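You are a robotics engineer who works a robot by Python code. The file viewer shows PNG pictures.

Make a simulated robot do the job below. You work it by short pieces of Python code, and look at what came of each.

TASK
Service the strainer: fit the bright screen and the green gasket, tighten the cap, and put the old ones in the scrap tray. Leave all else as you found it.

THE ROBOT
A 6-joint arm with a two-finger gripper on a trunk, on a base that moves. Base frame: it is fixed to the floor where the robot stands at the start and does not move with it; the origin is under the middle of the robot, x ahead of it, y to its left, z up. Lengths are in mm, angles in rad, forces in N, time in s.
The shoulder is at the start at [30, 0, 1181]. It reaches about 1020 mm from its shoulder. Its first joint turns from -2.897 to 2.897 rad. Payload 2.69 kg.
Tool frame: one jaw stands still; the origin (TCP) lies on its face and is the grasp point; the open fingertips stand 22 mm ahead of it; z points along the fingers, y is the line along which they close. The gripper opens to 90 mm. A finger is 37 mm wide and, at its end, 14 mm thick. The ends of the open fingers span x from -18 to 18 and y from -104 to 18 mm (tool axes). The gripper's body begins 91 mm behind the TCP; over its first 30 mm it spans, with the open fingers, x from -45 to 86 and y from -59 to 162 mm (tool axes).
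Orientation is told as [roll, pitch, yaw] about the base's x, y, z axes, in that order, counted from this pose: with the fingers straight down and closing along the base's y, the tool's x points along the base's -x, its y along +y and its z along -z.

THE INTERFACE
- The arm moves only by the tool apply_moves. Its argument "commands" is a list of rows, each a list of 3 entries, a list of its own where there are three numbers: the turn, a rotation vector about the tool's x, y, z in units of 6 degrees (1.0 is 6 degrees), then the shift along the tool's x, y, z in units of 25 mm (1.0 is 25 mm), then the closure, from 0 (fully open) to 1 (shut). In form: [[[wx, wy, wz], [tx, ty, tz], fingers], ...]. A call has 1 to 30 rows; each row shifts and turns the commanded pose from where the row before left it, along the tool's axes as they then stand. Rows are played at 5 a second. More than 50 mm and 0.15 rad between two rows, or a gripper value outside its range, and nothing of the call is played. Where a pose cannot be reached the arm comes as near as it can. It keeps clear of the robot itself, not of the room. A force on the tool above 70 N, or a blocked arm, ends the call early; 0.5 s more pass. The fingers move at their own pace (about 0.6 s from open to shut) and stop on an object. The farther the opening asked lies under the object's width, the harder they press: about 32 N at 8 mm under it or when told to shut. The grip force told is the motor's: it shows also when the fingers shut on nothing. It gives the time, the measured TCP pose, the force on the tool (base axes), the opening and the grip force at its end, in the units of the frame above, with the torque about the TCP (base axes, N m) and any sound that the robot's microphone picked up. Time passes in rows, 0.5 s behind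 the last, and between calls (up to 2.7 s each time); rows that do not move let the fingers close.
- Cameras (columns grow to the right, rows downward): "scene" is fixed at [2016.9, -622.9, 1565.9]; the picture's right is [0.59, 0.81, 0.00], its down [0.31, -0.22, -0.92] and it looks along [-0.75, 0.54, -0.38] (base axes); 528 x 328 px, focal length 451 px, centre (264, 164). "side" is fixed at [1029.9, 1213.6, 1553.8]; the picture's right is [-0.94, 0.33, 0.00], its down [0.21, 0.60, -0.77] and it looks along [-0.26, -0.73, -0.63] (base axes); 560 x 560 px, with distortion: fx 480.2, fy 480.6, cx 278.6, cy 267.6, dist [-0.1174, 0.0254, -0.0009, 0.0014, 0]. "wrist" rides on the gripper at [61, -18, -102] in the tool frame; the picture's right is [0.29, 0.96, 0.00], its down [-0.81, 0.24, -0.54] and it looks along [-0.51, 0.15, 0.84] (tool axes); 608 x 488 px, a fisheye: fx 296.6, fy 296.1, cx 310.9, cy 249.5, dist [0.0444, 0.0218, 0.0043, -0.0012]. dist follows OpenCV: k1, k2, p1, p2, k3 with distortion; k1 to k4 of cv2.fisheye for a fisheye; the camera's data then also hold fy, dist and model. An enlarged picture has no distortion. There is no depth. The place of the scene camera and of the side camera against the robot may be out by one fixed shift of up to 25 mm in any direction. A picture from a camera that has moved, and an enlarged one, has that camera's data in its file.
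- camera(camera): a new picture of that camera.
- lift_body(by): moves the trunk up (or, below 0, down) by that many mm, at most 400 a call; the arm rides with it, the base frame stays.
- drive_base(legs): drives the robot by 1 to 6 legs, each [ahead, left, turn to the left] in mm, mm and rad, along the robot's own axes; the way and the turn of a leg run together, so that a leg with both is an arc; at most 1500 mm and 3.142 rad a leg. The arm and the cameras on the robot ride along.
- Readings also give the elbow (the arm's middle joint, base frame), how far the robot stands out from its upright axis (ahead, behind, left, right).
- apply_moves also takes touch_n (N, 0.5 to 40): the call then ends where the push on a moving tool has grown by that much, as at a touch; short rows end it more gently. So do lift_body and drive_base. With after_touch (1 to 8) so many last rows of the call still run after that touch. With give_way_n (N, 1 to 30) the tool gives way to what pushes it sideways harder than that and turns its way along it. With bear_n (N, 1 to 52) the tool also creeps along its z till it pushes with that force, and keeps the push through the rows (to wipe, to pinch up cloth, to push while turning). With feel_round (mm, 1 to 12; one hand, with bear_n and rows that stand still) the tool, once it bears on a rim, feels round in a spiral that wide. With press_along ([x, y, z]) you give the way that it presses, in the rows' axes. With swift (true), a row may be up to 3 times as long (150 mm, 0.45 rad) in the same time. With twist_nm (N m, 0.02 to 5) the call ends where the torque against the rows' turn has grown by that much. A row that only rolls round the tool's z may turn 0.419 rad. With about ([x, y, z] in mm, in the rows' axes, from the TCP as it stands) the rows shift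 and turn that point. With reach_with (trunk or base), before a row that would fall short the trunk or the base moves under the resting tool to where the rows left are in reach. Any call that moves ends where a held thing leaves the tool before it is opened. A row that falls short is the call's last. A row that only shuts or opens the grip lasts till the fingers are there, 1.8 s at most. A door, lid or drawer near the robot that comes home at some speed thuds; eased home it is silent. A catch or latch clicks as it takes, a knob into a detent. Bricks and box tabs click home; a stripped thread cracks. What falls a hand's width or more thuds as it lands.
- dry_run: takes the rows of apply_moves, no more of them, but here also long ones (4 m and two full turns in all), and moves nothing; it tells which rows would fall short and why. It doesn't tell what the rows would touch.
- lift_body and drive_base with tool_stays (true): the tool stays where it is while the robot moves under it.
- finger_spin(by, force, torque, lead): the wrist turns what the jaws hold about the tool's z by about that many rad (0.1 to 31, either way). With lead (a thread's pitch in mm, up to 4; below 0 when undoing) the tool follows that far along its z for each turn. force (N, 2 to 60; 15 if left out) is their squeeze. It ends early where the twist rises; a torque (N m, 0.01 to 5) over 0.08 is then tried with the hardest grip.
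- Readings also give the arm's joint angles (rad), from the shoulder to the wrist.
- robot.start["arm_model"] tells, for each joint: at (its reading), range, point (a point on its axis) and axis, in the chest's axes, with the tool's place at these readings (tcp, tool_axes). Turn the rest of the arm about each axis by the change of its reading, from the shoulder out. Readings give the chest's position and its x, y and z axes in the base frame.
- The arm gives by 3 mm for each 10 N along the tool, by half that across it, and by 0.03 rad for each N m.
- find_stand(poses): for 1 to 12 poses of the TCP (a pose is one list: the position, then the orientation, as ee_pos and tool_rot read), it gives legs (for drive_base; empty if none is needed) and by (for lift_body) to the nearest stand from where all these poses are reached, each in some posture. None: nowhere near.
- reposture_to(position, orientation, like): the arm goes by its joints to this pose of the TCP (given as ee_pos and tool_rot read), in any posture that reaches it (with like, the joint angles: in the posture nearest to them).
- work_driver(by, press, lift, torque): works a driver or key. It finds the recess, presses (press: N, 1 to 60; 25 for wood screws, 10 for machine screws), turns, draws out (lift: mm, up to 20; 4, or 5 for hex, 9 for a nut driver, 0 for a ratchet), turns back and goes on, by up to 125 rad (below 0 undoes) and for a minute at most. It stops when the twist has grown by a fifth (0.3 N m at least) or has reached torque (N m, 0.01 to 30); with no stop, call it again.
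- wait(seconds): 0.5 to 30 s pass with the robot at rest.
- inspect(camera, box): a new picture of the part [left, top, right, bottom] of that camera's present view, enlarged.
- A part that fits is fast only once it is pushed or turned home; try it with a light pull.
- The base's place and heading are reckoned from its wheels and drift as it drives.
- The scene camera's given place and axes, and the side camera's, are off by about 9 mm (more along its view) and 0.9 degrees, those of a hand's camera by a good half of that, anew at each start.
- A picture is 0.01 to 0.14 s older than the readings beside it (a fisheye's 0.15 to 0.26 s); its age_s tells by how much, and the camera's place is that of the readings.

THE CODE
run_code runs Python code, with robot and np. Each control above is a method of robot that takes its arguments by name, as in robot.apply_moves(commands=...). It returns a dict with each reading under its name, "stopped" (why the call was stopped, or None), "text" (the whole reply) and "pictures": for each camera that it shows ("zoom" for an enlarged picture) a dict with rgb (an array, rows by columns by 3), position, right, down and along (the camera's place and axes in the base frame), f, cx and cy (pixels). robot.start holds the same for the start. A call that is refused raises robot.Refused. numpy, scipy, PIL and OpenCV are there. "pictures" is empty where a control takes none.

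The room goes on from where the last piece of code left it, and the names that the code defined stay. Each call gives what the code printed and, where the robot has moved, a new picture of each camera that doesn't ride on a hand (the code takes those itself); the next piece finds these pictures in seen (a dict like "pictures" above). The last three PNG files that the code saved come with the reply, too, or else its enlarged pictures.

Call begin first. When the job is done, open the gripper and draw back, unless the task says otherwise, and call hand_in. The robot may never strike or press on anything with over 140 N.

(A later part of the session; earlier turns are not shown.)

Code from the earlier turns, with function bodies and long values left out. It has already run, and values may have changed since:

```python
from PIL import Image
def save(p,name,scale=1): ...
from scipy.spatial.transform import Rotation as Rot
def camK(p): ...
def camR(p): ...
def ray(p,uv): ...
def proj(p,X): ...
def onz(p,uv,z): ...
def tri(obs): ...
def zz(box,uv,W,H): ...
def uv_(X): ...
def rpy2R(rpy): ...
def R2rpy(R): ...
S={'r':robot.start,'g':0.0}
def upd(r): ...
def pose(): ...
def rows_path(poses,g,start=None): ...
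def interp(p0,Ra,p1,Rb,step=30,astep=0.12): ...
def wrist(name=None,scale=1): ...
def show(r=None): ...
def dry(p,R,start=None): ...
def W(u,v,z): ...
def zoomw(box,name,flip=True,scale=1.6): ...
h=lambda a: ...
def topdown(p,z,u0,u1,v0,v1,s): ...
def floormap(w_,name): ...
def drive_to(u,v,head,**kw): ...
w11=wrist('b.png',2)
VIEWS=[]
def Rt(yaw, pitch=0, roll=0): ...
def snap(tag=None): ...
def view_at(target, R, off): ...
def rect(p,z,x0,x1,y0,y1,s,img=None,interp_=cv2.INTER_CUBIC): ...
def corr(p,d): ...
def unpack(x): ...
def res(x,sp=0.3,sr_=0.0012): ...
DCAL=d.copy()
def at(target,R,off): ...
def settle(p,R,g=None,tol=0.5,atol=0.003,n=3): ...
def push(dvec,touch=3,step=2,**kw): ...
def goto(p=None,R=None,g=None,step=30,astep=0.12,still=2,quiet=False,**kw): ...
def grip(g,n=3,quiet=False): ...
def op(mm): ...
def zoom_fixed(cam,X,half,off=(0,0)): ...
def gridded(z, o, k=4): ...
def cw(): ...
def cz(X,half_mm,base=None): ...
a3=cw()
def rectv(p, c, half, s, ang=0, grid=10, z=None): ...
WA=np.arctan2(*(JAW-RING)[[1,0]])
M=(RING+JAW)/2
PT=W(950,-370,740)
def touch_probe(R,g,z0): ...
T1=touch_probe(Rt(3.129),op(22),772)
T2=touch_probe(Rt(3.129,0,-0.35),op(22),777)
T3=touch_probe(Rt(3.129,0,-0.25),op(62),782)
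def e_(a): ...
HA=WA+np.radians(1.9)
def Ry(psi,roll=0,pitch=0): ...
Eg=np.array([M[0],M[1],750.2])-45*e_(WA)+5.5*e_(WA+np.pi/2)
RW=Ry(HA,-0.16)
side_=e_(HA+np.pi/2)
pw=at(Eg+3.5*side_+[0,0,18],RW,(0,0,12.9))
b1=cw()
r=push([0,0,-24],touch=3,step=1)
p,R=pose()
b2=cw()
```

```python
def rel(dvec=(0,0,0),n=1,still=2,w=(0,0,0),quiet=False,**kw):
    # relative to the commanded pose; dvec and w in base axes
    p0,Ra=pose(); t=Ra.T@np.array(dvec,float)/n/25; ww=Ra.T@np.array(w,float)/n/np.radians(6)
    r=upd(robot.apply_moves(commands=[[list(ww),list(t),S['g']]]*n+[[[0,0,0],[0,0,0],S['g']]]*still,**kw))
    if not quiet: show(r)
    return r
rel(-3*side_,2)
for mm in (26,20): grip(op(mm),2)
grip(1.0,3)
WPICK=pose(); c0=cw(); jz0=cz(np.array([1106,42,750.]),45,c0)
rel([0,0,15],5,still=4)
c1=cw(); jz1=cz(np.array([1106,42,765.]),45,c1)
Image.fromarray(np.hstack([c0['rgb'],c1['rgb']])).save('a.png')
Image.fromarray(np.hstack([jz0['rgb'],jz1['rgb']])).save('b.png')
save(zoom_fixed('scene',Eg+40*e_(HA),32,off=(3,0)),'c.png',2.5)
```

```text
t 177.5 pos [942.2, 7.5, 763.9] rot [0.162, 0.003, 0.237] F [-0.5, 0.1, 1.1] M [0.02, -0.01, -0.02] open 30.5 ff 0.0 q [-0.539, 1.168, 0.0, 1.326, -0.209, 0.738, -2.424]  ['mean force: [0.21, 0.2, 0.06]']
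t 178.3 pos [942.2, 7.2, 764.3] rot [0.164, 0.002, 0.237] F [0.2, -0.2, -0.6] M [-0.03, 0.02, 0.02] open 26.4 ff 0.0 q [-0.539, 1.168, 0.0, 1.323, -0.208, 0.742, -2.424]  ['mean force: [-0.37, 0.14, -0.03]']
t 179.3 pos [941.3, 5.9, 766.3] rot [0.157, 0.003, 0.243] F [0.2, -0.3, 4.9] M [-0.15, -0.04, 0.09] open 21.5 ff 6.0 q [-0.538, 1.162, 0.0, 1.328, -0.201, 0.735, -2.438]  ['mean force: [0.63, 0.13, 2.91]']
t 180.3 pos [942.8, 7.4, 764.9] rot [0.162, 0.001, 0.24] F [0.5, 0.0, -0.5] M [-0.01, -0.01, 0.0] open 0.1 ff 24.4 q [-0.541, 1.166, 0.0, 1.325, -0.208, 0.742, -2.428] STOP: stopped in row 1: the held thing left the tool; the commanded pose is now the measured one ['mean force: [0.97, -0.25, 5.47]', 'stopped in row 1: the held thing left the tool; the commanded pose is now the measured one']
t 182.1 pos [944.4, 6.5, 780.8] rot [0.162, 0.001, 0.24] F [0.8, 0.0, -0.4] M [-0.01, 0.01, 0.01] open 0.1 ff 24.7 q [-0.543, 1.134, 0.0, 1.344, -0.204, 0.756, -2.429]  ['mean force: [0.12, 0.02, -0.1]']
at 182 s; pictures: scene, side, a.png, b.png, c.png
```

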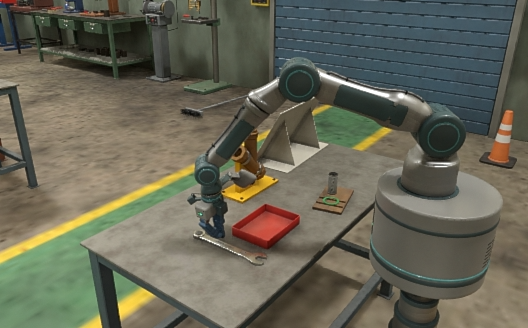

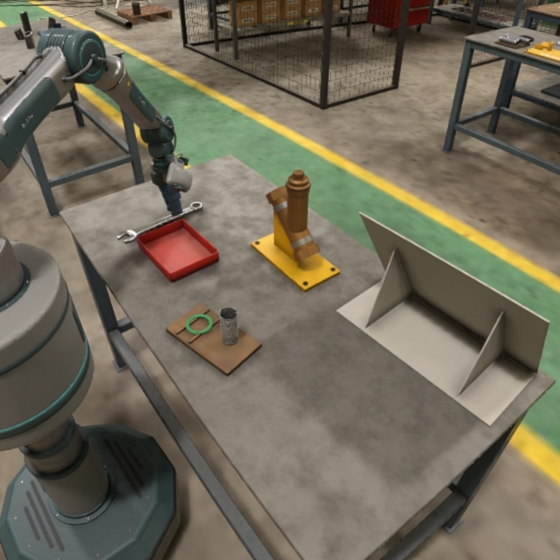

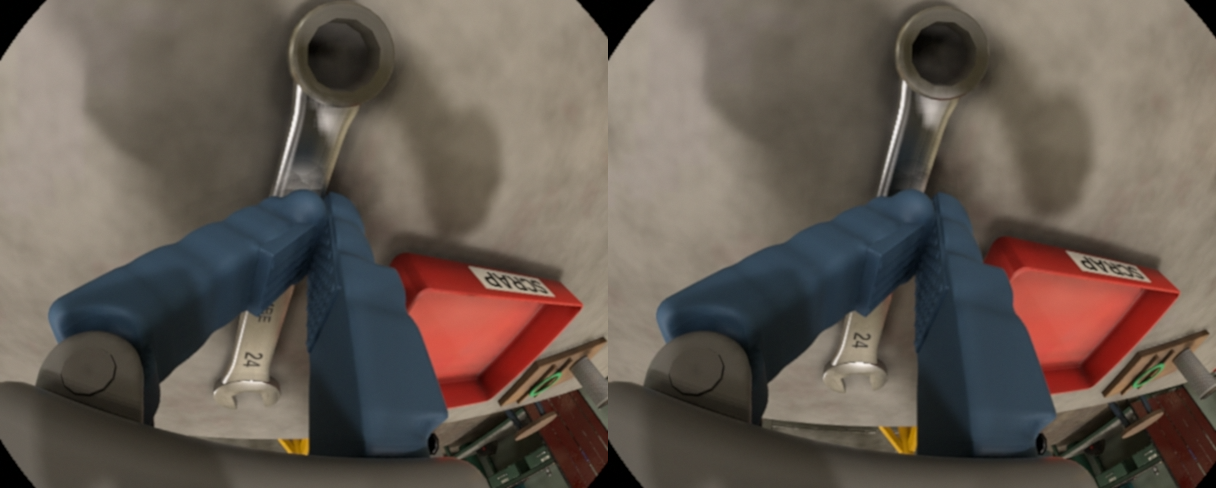

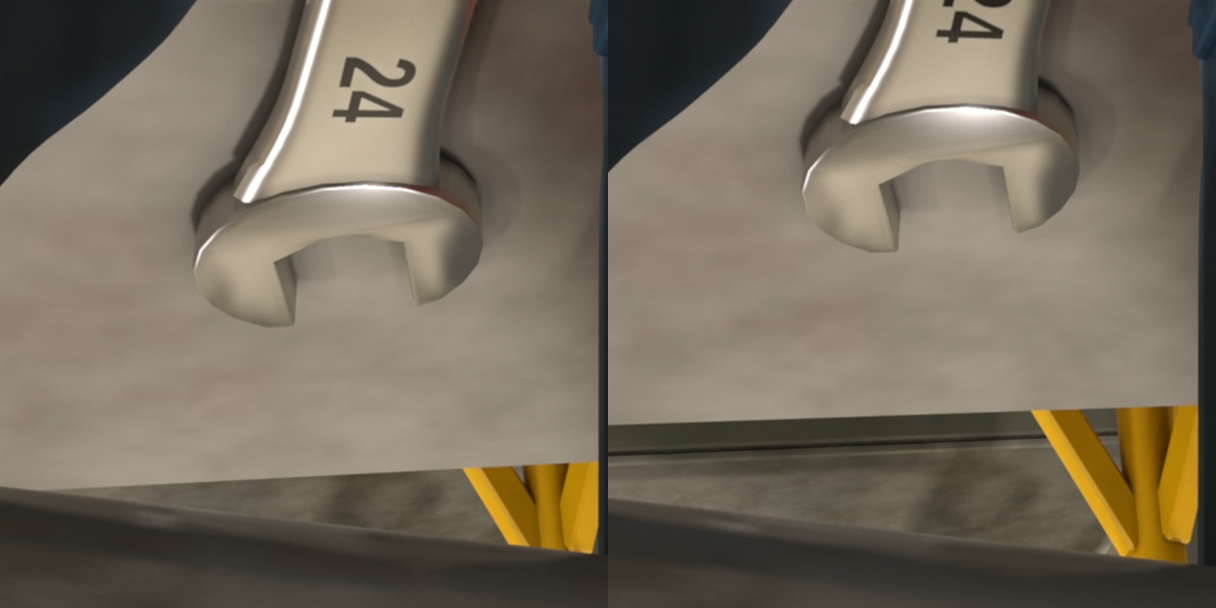

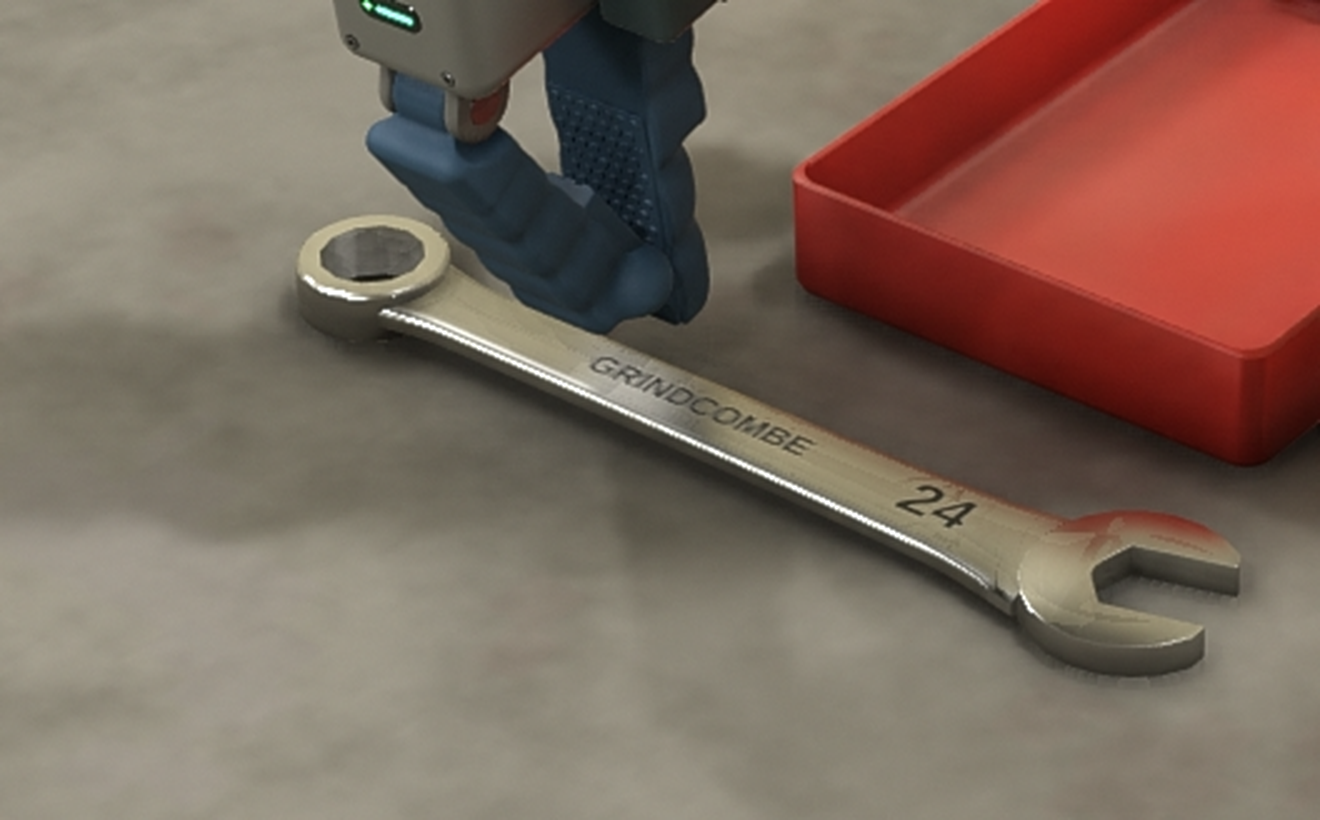

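```python
RW=Ry(HA,-0.18)
goto(pose()[0]+[0,0,5],RW,g=op(28),still=3)
pw=at(Eg+2.5*side_+[0,0,15],RW,(0,0,12.9)); goto(pw,RW); settle(pw,RW)
r=push([0,0,-20],touch=3,step=1)
upd(robot.wait(seconds=0.5)); p,R=pose(); off=((p+R@[0,0,12.9])-Eg)@side_; print('tip z',(p+R@[0,0,22])[2],'face off',off)
rel(-(off-0.3)*side_,2)
rel([0,0,-3.5],3,still=3)
for mm in (24.5,21,17.5): grip(op(mm),3)
c0=cw(); save(c0,'a.png',2)
save(zoom_fixed('scene',Eg,26,off=(3,0)),'c.png',2.5)
```

```text
t 183.0 pos [942.2, 6.4, 785.3] rot [0.176, -0.002, 0.239] F [0.2, -0.1, -0.2] M [0.0, 0.03, 0.0] open 28.1 ff 0.1 q [-0.545, 1.133, 0.0, 1.332, -0.213, 0.778, -2.424]  ['mean force: [-0.16, -0.14, -0.11]']
t 183.7 pos [942.9, 9.3, 778.3] rot [0.186, 0.001, 0.24] F [0.2, 0.0, -0.5] M [0.02, -0.01, 0.0] open 28.1 ff 0.1 q [-0.543, 1.145, 0.0, 1.333, -0.227, 0.77, -2.412]  ['mean force: [-0.11, 0.18, -0.22]']
t 189.9 pos [940.6, 8.8, 762.5] rot [0.178, 0.007, 0.234] F [0.6, -0.3, 0.1] M [0.0, -0.01, -0.04] open 28.1 ff 0.1 q [-0.541, 1.171, 0.0, 1.321, -0.225, 0.749, -2.407] STOP: stopped in row 18: the force on the tool changed by as much as was asked; the commanded pose now lies on the row's line, as far along as the tool got ["stopped in row 18: the force on the tool changed by as much as was asked; the commanded pose now lies on the row's line, as far along as the tool got"]
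tip z 740.7361894557312 face off 2.4237089430780627
t 191.3 pos [942.3, 7.9, 763.5] rot [0.179, 0.006, 0.235] F [-0.1, 0.9, 0.1] M [0.02, -0.02, -0.01] open 28.1 ff 0.0 q [-0.545, 1.173, 0.0, 1.318, -0.225, 0.75, -2.405]  ['mean force: [0.03, 0.25, -0.16]']
t 192.6 pos [942.5, 7.4, 762.8] rot [0.17, 0.004, 0.234] F [2.8, 0.8, 5.2] M [-0.17, -0.14, 0.07] open 27.1 ff 0.1 q [-0.543, 1.176, 0.0, 1.312, -0.216, 0.75, -2.416]  ['mean force: [2.55, 0.2, 6.01]']
t 193.4 pos [940.9, 6.6, 763.0] rot [0.168, 0.002, 0.236] F [1.8, -0.1, 4.3] M [-0.13, -0.07, 0.02] open 24.6 ff 0.3 q [-0.539, 1.176, 0.0, 1.311, -0.209, 0.749, -2.424]  ['mean force: [2.4, -0.25, 4.75]']
t 194.2 pos [940.8, 6.4, 763.1] rot [0.173, 0.004, 0.238] F [2.1, -0.7, 4.5] M [-0.02, -0.12, 0.02] open 23.8 ff 9.6 q [-0.543, 1.178, 0.0, 1.309, -0.218, 0.752, -2.417]  ['mean force: [1.73, -0.65, 4.21]']
t 195.2 pos [940.6, 6.7, 763.0] rot [0.175, 0.002, 0.236] F [0.7, 0.7, 4.9] M [0.05, -0.06, 0.01] open 23.0 ff 18.6 q [-0.543, 1.18, 0.0, 1.306, -0.216, 0.756, -2.417]  ['mean force: [0.91, -0.49, 3.78]']
at 195 s; pictures: scene, side, a.png, c.png
```

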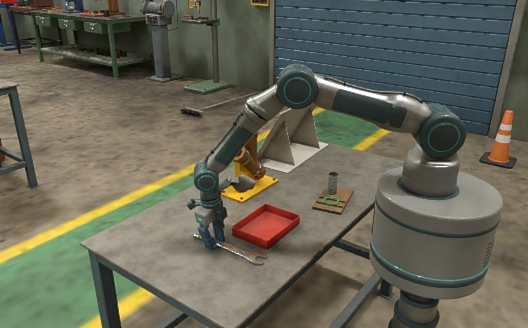

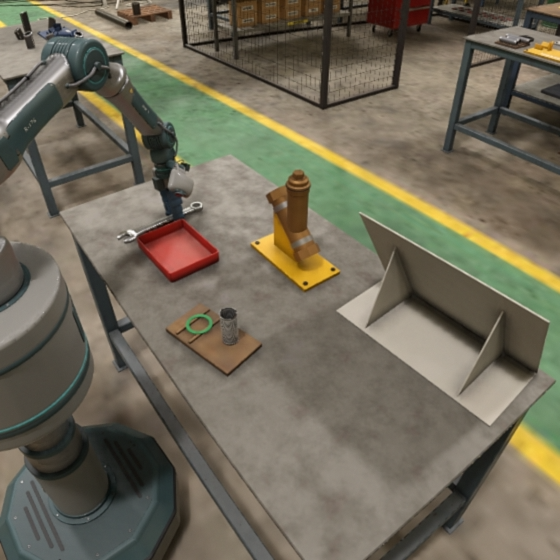

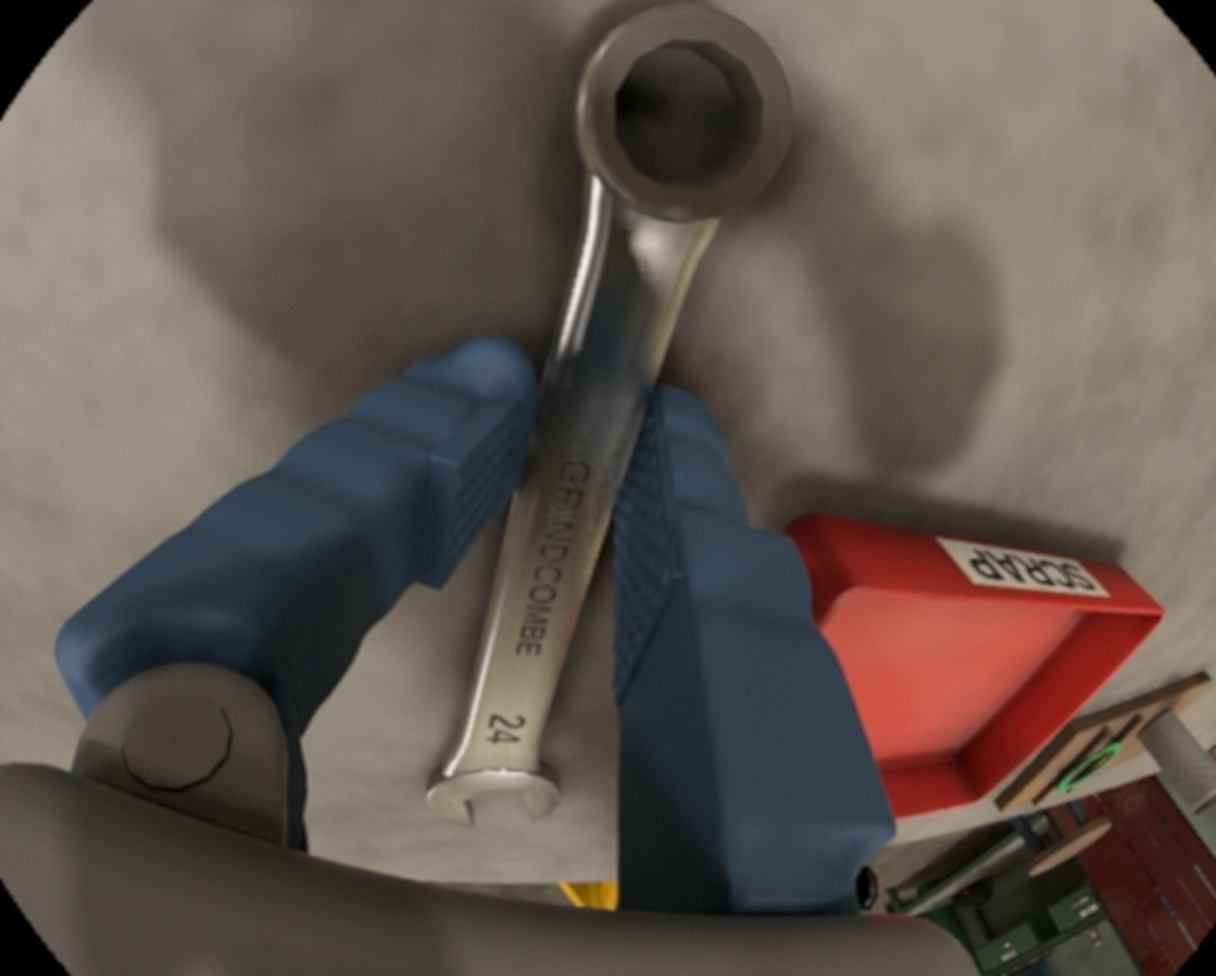

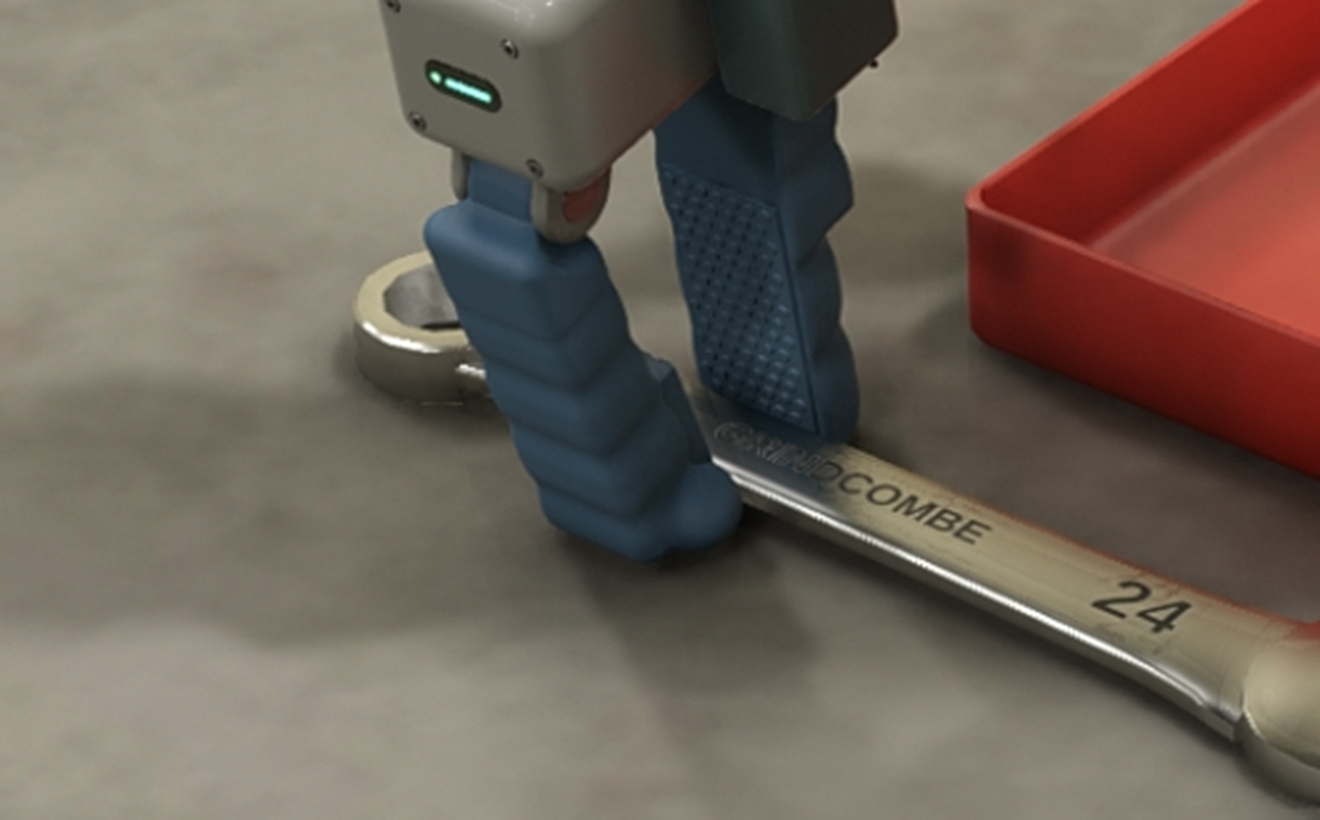

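```python
grip(op(13),3)
WPICK=pose(); c0=cw(); jz0=cz(np.array([1106,42,750.]),45,c0)
if S['r']['opening']>18:
    rel([0,0,15],6,still=4)
    c1=cw(); jz1=cz(np.array([1106,42,762.]),45,c1)
    Image.fromarray(np.hstack([c0['rgb'],c1['rgb']])).save('a.png')
    Image.fromarray(np.hstack([jz0['rgb'],jz1['rgb']])).save('b.png')
save(zoom_fixed('scene',Eg+40*e_(HA),32,off=(3,0)),'c.png',2.5)
```

```text
t 196.2 pos [940.4, 6.6, 763.0] rot [0.176, 0.0, 0.237] F [2.3, -1.0, 3.6] M [0.05, -0.17, 0.03] open 23.0 ff 31.0 q [-0.541, 1.182, 0.0, 1.304, -0.216, 0.759, -2.419]  ['mean force: [1.9, -0.02, 4.26]']
t 198.3 pos [940.5, 8.9, 775.3] rot [0.176, 0.006, 0.238] F [0.9, -0.2, -3.2] M [0.01, 0.15, -0.01] open 23.0 ff 31.7 q [-0.541, 1.148, 0.0, 1.33, -0.222, 0.761, -2.416]  ['mean force: [-0.08, 0.16, -2.68]']
at 198 s; pictures: scene, side, a.png, b.png, c.png
```

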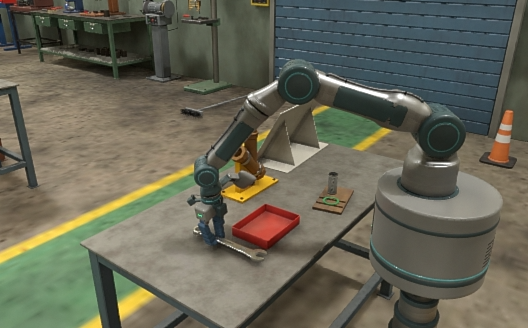

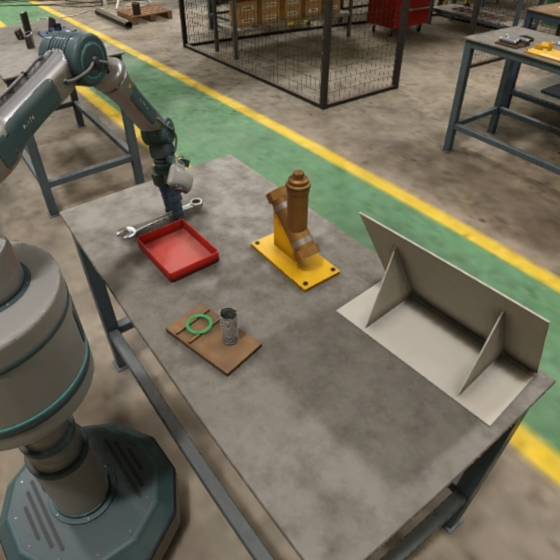

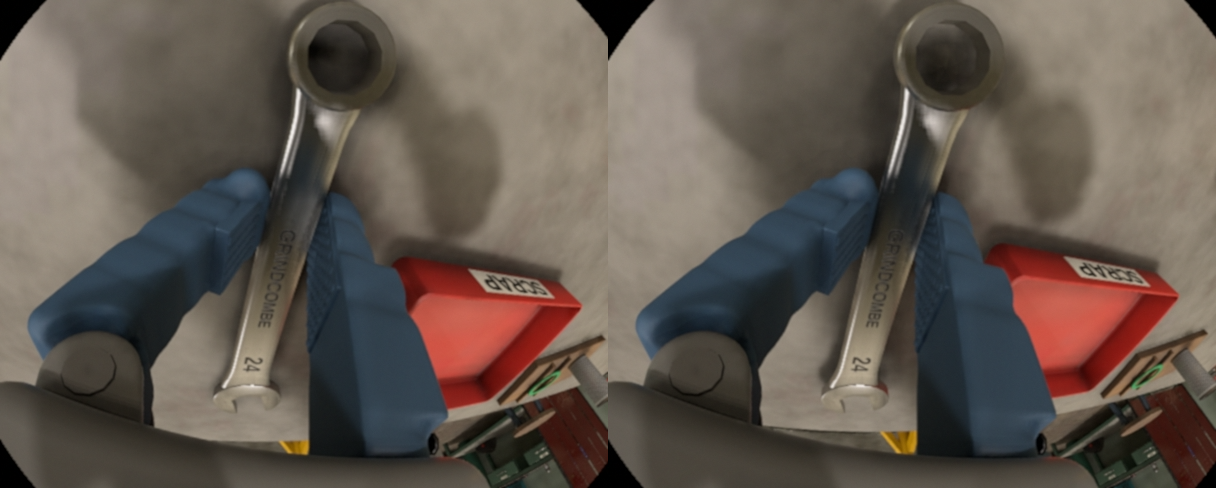

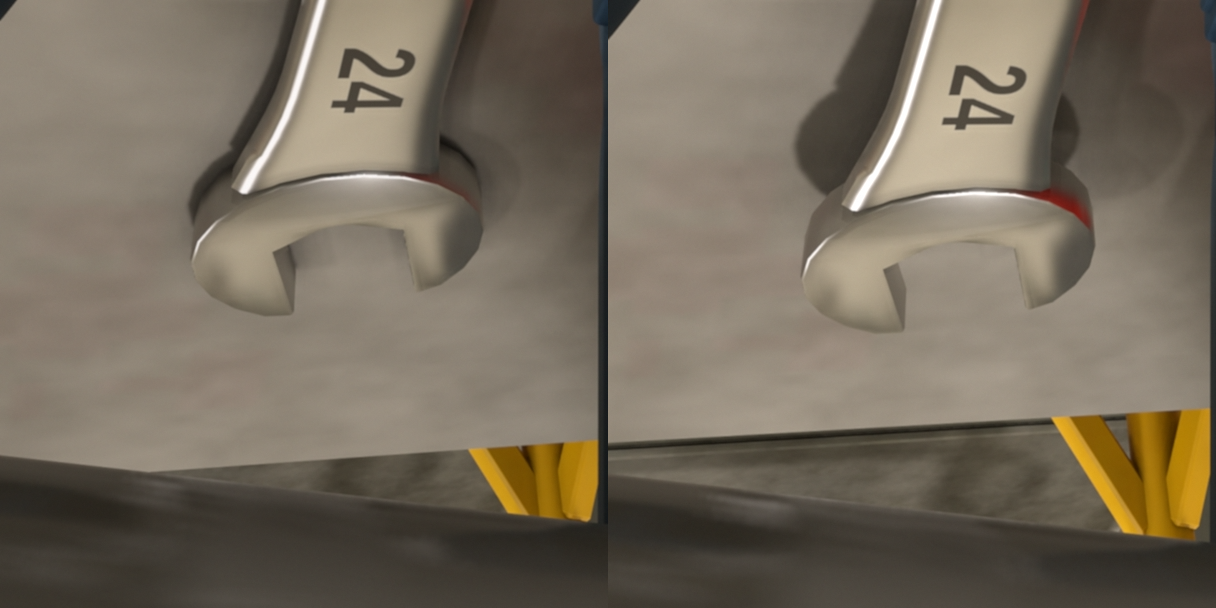

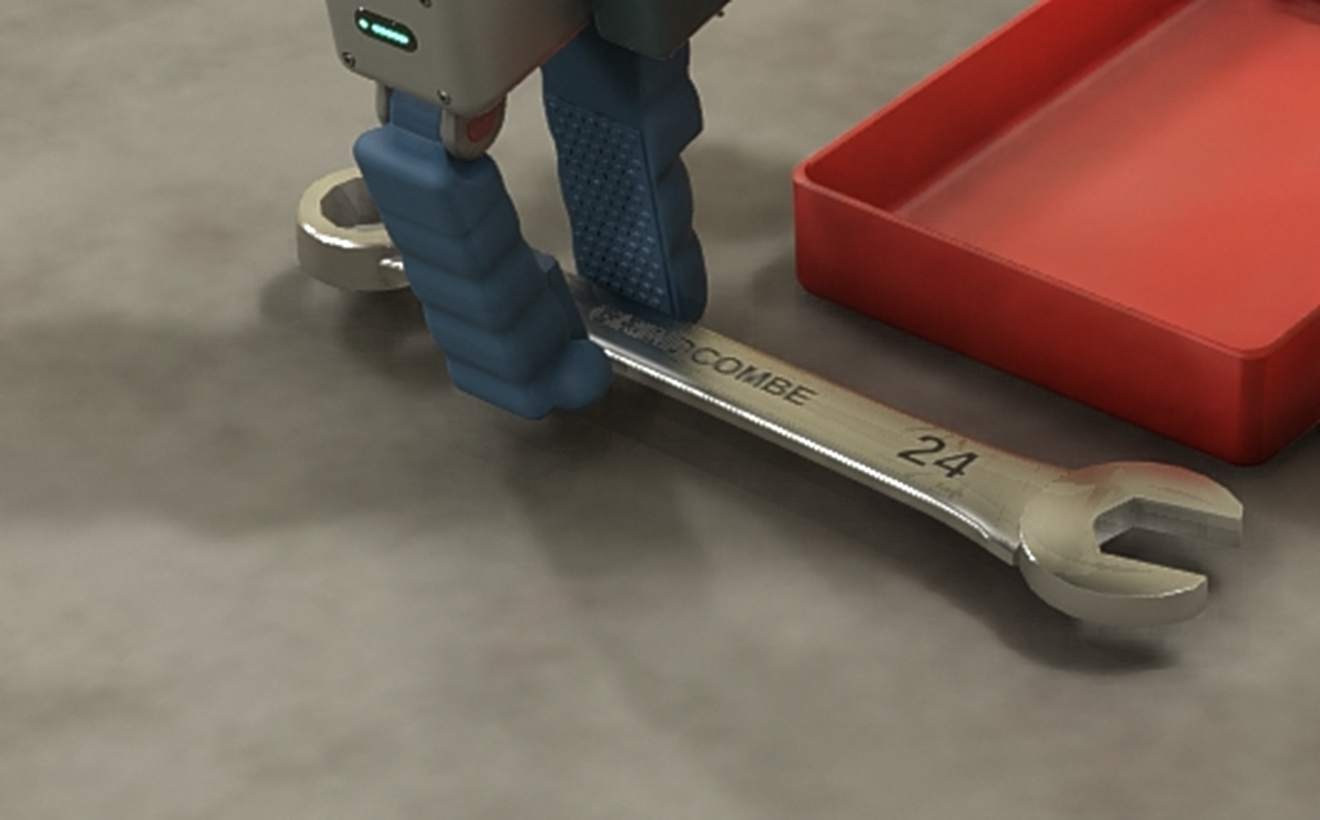

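```python
rel([0,0,45],6,still=3)
c2=cw()
Image.fromarray(np.hstack([c1['rgb'],c2['rgb']])).save('a.png')
TC=np.array([990,175,770.])
Vc=[corr(v,DCAL) for v in (VIEWS[2],VIEWS[5],VIEWS[6],w11)]
Image.fromarray(np.vstack([np.hstack([rectv(v,TC,(110,130),0.4,HA) for v in Vc[:2]]),np.hstack([rectv(v,TC,(110,130),0.4,HA) for v in Vc[2:]])])).save('b.png')
```

```text
t 200.2 pos [941.3, 6.4, 820.4] rot [0.174, 0.001, 0.235] F [-0.1, -0.1, 0.2] M [0.03, -0.01, 0.03] open 13.2 ff 0.0 q [-0.543, 1.068, 0.0, 1.36, -0.204, 0.815, -2.433] STOP: stopped in row 8: the held thing left the tool; the commanded pose is now the measured one ['mean force: [0.08, -0.12, -0.07]', 'stopped in row 8: the held thing left the tool; the commanded pose is now the measured one']
at 200 s; pictures: scene, side, a.png, b.png
```

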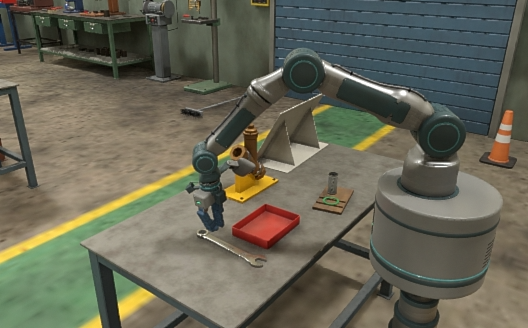

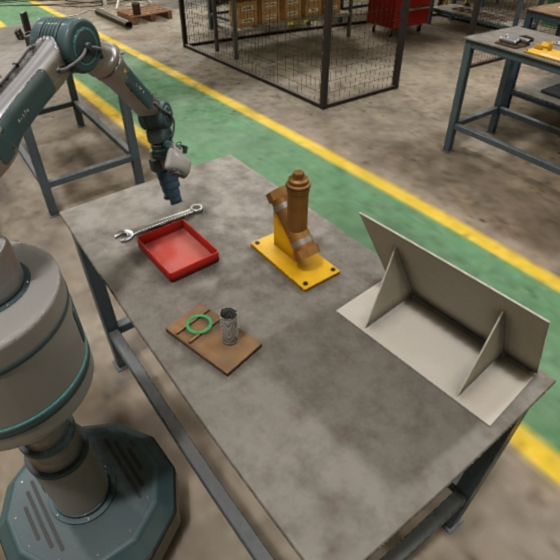

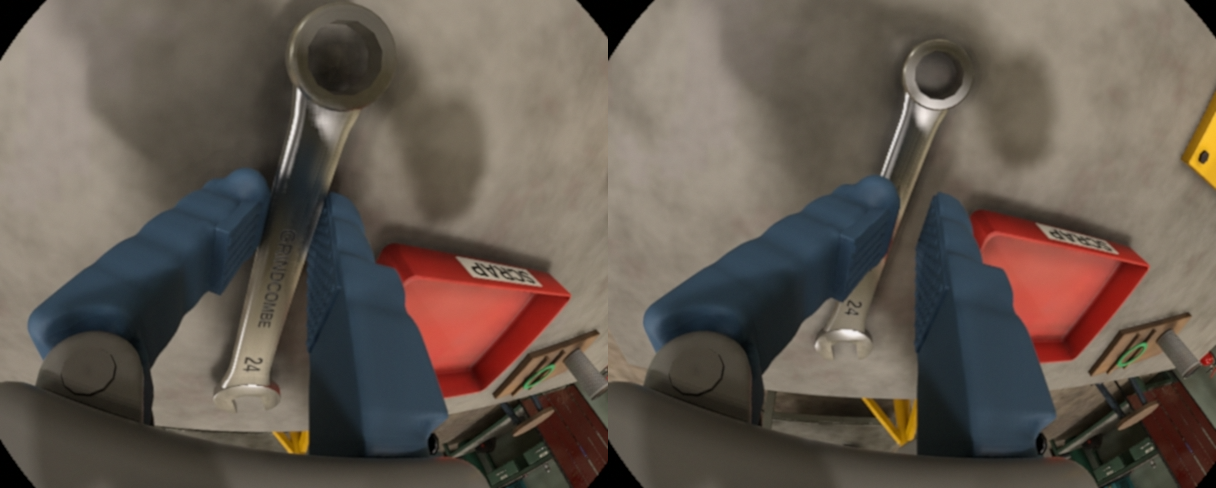

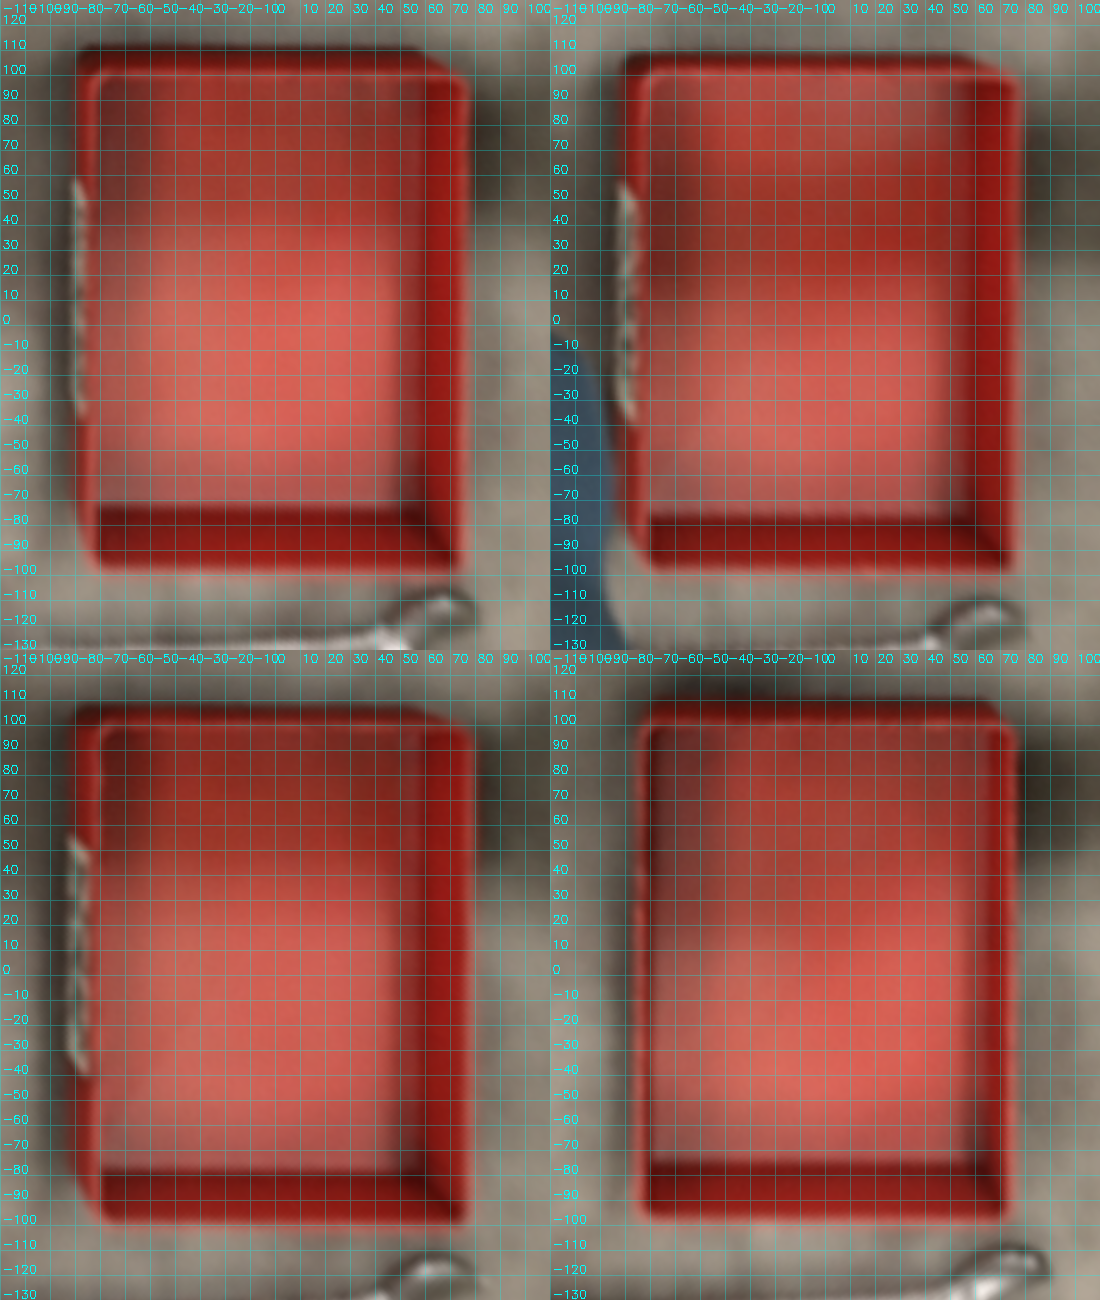

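```python
R=Ry(HA); goto(at([985,0,750],R,(-20,-30,120)),R,g=op(90)); d1=cw()
Mw=np.array([M[0],M[1],750.])
goto(at([870,-22,750],R,(25,-25,70)),R); d2=cw(); zd2=cz(np.array([872,-25,755.]),40,d2)
Image.fromarray(np.vstack([rectv(a3,Mw,(170,50),0.2,WA),rectv(d1,Mw,(170,50),0.2,WA)])).save('a.png')
Image.fromarray(rectv(zd2,[872,-25,755],35,0.08,HA,5)).save('b.png')
save(zoom_fixed('scene',Eg+40*e_(HA),32,off=(3,0)),'c.png',2.5)
```

```text
t 201.5 pos [960.5, 25.1, 871.8] rot [0.002, 0.004, 0.236] F [0.2, 0.7, 0.1] M [0.02, 0.04, 0.0] open 89.9 ff 0.1 q [-0.487, 0.883, 0.0, 1.587, -0.009, 0.668, -2.63]  ['mean force: [0.14, 0.35, 0.48]']
t 202.8 pos [885.6, 6.4, 816.8] rot [-0.002, -0.003, 0.237] F [-0.8, 0.2, 0.5] M [0.01, 0.02, 0.04] open 89.9 ff 0.0 q [-0.429, 1.11, 0.0, 1.257, 0.003, 0.775, -2.698]  ['mean force: [-0.81, 0.14, -0.39]']
at 203 s; pictures: scene, side, a.png, b.png, c.png
```

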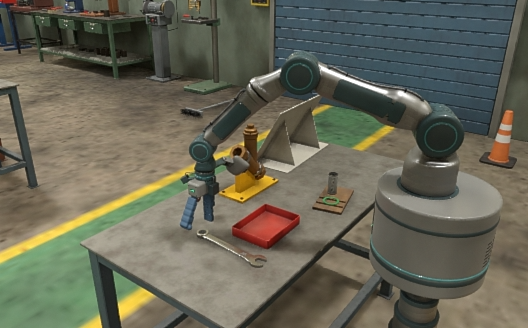

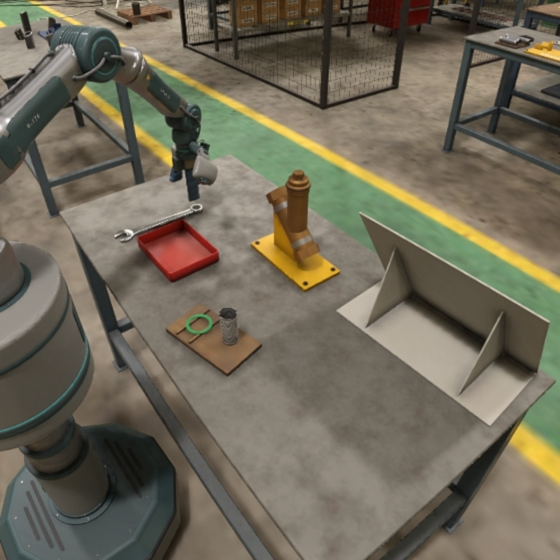

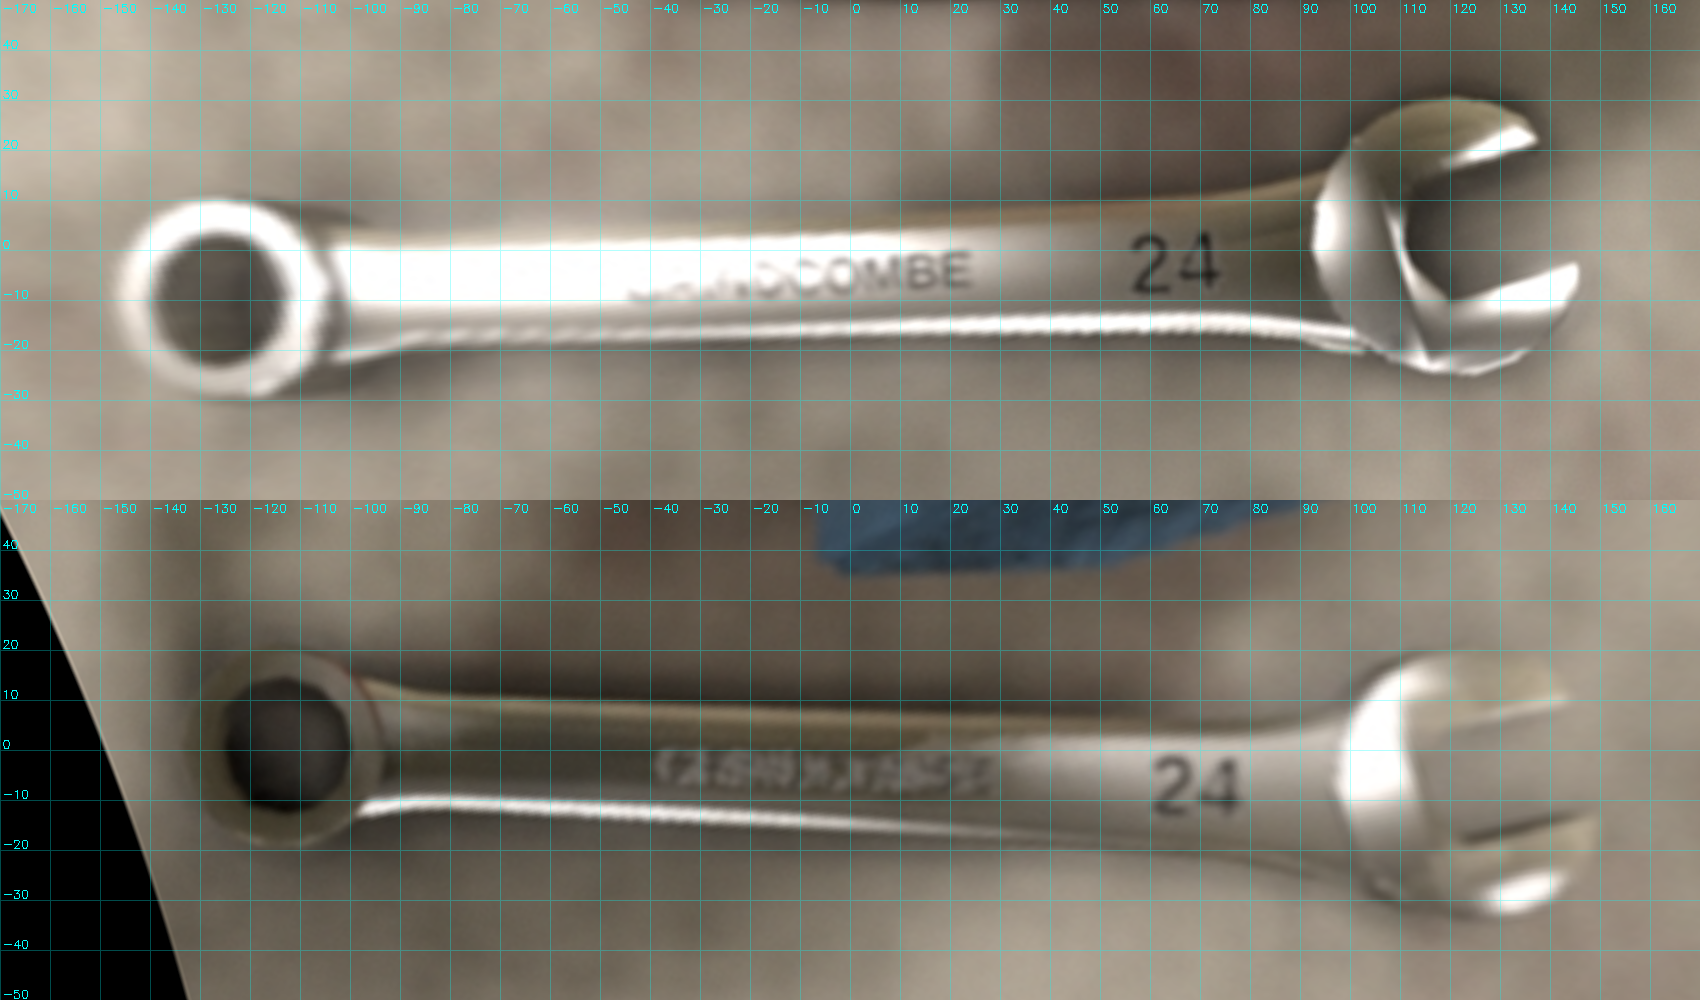

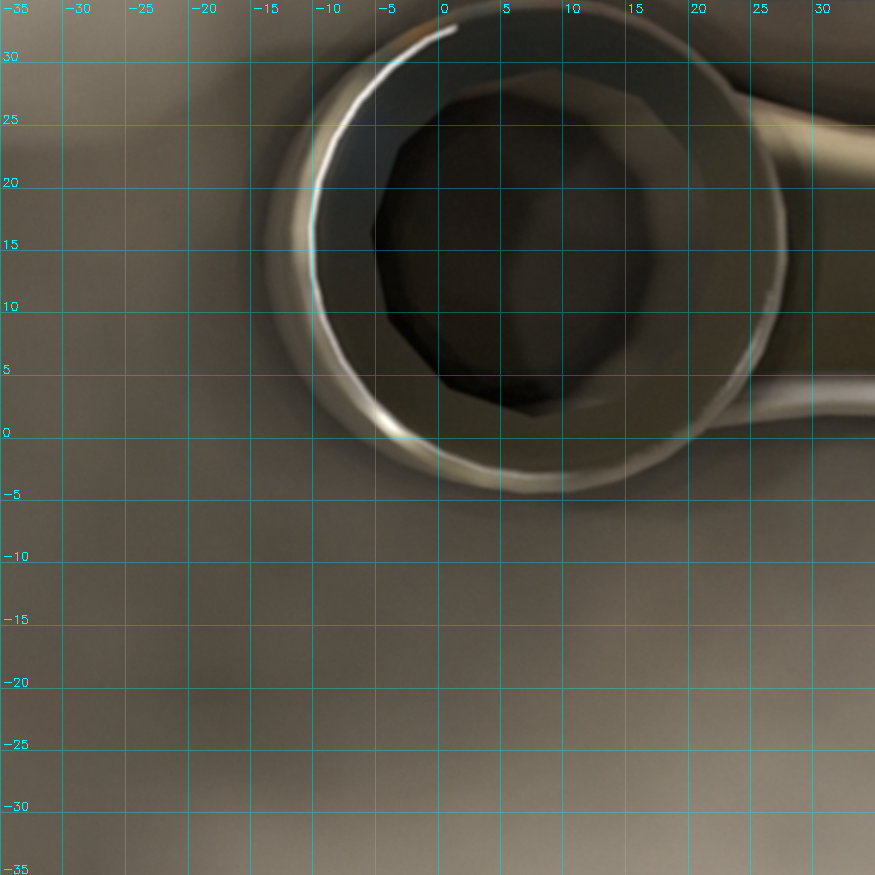

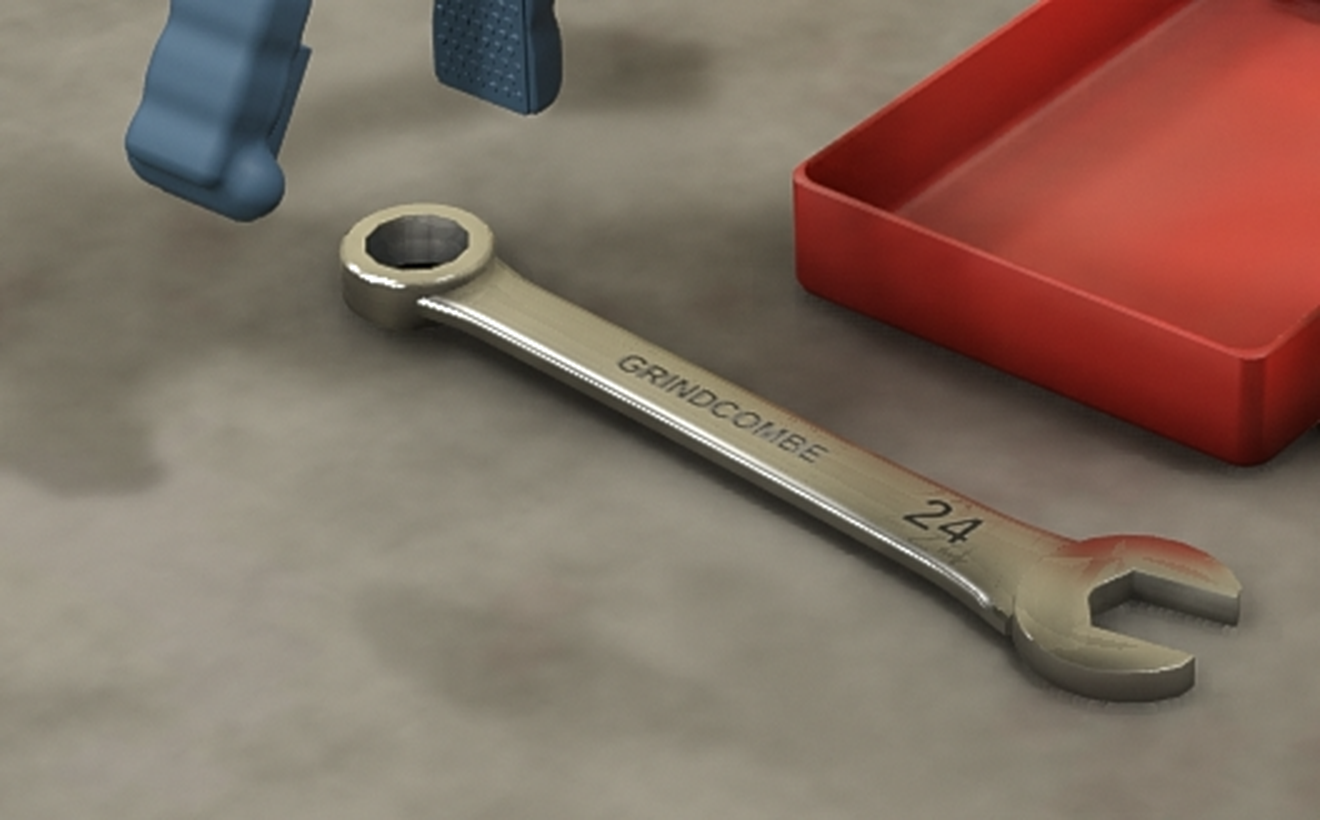

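```python
RING0=np.array([872.5,-19.9,755]); HA0=0.238   # as found
RG=np.array([876.3,-8.0,754.]); ha=0.16; sd=e_(ha+np.pi/2)
RP=Ry(ha,-0.095)
def low_grip(E,R,sd,zt,pre,seq,clear=3.0,down=2.5,hover=22):
    # E: point where the fixed face shall meet the thing; zt: tool z of that point
    pw=at(E+clear*sd+[0,0,hover+20],R,(0,0,zt)); goto(pw,R,g=op(pre),quiet=True)
    pw=at(E+clear*sd+[0,0,hover],R,(0,0,zt)); goto(pw,R,quiet=True); settle(pw,R,n=2)
    r=push([0,0,-hover-4],touch=3,step=1)
    upd(robot.wait(seconds=0.5)); p,Rr=pose(); off=((p+Rr@[0,0,zt])-E)@sd; print('tip z',(p+Rr@[0,0,22])[2],'face off',off,'height of grip point',(p+Rr@[0,0,zt])[2]-E[2])
    if abs((p+Rr@[0,0,zt])[2]-E[2])>3: print('not down'); return False
    rel(-(off-0.3)*sd,2,quiet=True)
    if down: rel([0,0,-down],3,still=2)
    for mm in seq: grip(op(mm),3)
    return True
low_grip(RG+19.6*sd,RP,sd,8.3,47,(42,38.5,35))
c0=cw(); save(c0,'a.png',2)
save(zoom_fixed('scene',RG,26,off=(3,0)),'c.png',2.5)
```

```text
t 211.8 pos [874.0, 11.0, 763.5] rot [0.096, 0.001, 0.164] F [-1.0, -0.2, -1.0] M [-0.02, -0.02, 0.0] open 47.1 ff 0.1 q [-0.445, 1.253, 0.0, 1.114, -0.115, 0.822, -2.527] STOP: stopped in row 26: the force on the tool changed by as much as was asked; the commanded pose now lies on the row's line, as far along as the tool got ["stopped in row 26: the force on the tool changed by as much as was asked; the commanded pose now lies on the row's line, as far along as the tool got"]
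tip z 741.7013091164957 face off 0.3192875267488783 height of grip point 1.338221166677954
t 214.2 pos [873.7, 11.1, 762.0] rot [0.084, 0.0, 0.165] F [-0.2, -0.1, 5.3] M [-0.23, -0.07, 0.06] open 47.1 ff 0.0 q [-0.442, 1.253, 0.0, 1.115, -0.103, 0.812, -2.539]  ['mean force: [0.6, 0.3, 5.33]']
t 215.4 pos [873.9, 11.5, 761.9] rot [0.087, 0.004, 0.164] F [-1.1, 2.0, 4.4] M [-0.15, -0.07, 0.04] open 40.8 ff 0.1 q [-0.443, 1.253, 0.0, 1.117, -0.106, 0.813, -2.534]  ['mean force: [0.24, 1.46, 4.66]']
t 216.4 pos [874.0, 10.8, 761.8] rot [0.089, 0.006, 0.166] F [-0.2, 1.8, 3.8] M [-0.08, -0.06, 0.06] open 38.0 ff 0.0 q [-0.443, 1.253, 0.0, 1.117, -0.112, 0.812, -2.532]  ['mean force: [0.07, 2.62, 4.73]']
t 217.4 pos [874.0, 10.6, 761.8] rot [0.09, 0.004, 0.164] F [-0.8, -0.3, 3.8] M [0.06, -0.01, -0.01] open 34.7 ff 2.4 q [-0.443, 1.253, 0.0, 1.114, -0.11, 0.815, -2.532]  ['mean force: [-0.06, 0.46, 4.12]']
at 217 s; pictures: scene, side, a.png, c.png
```

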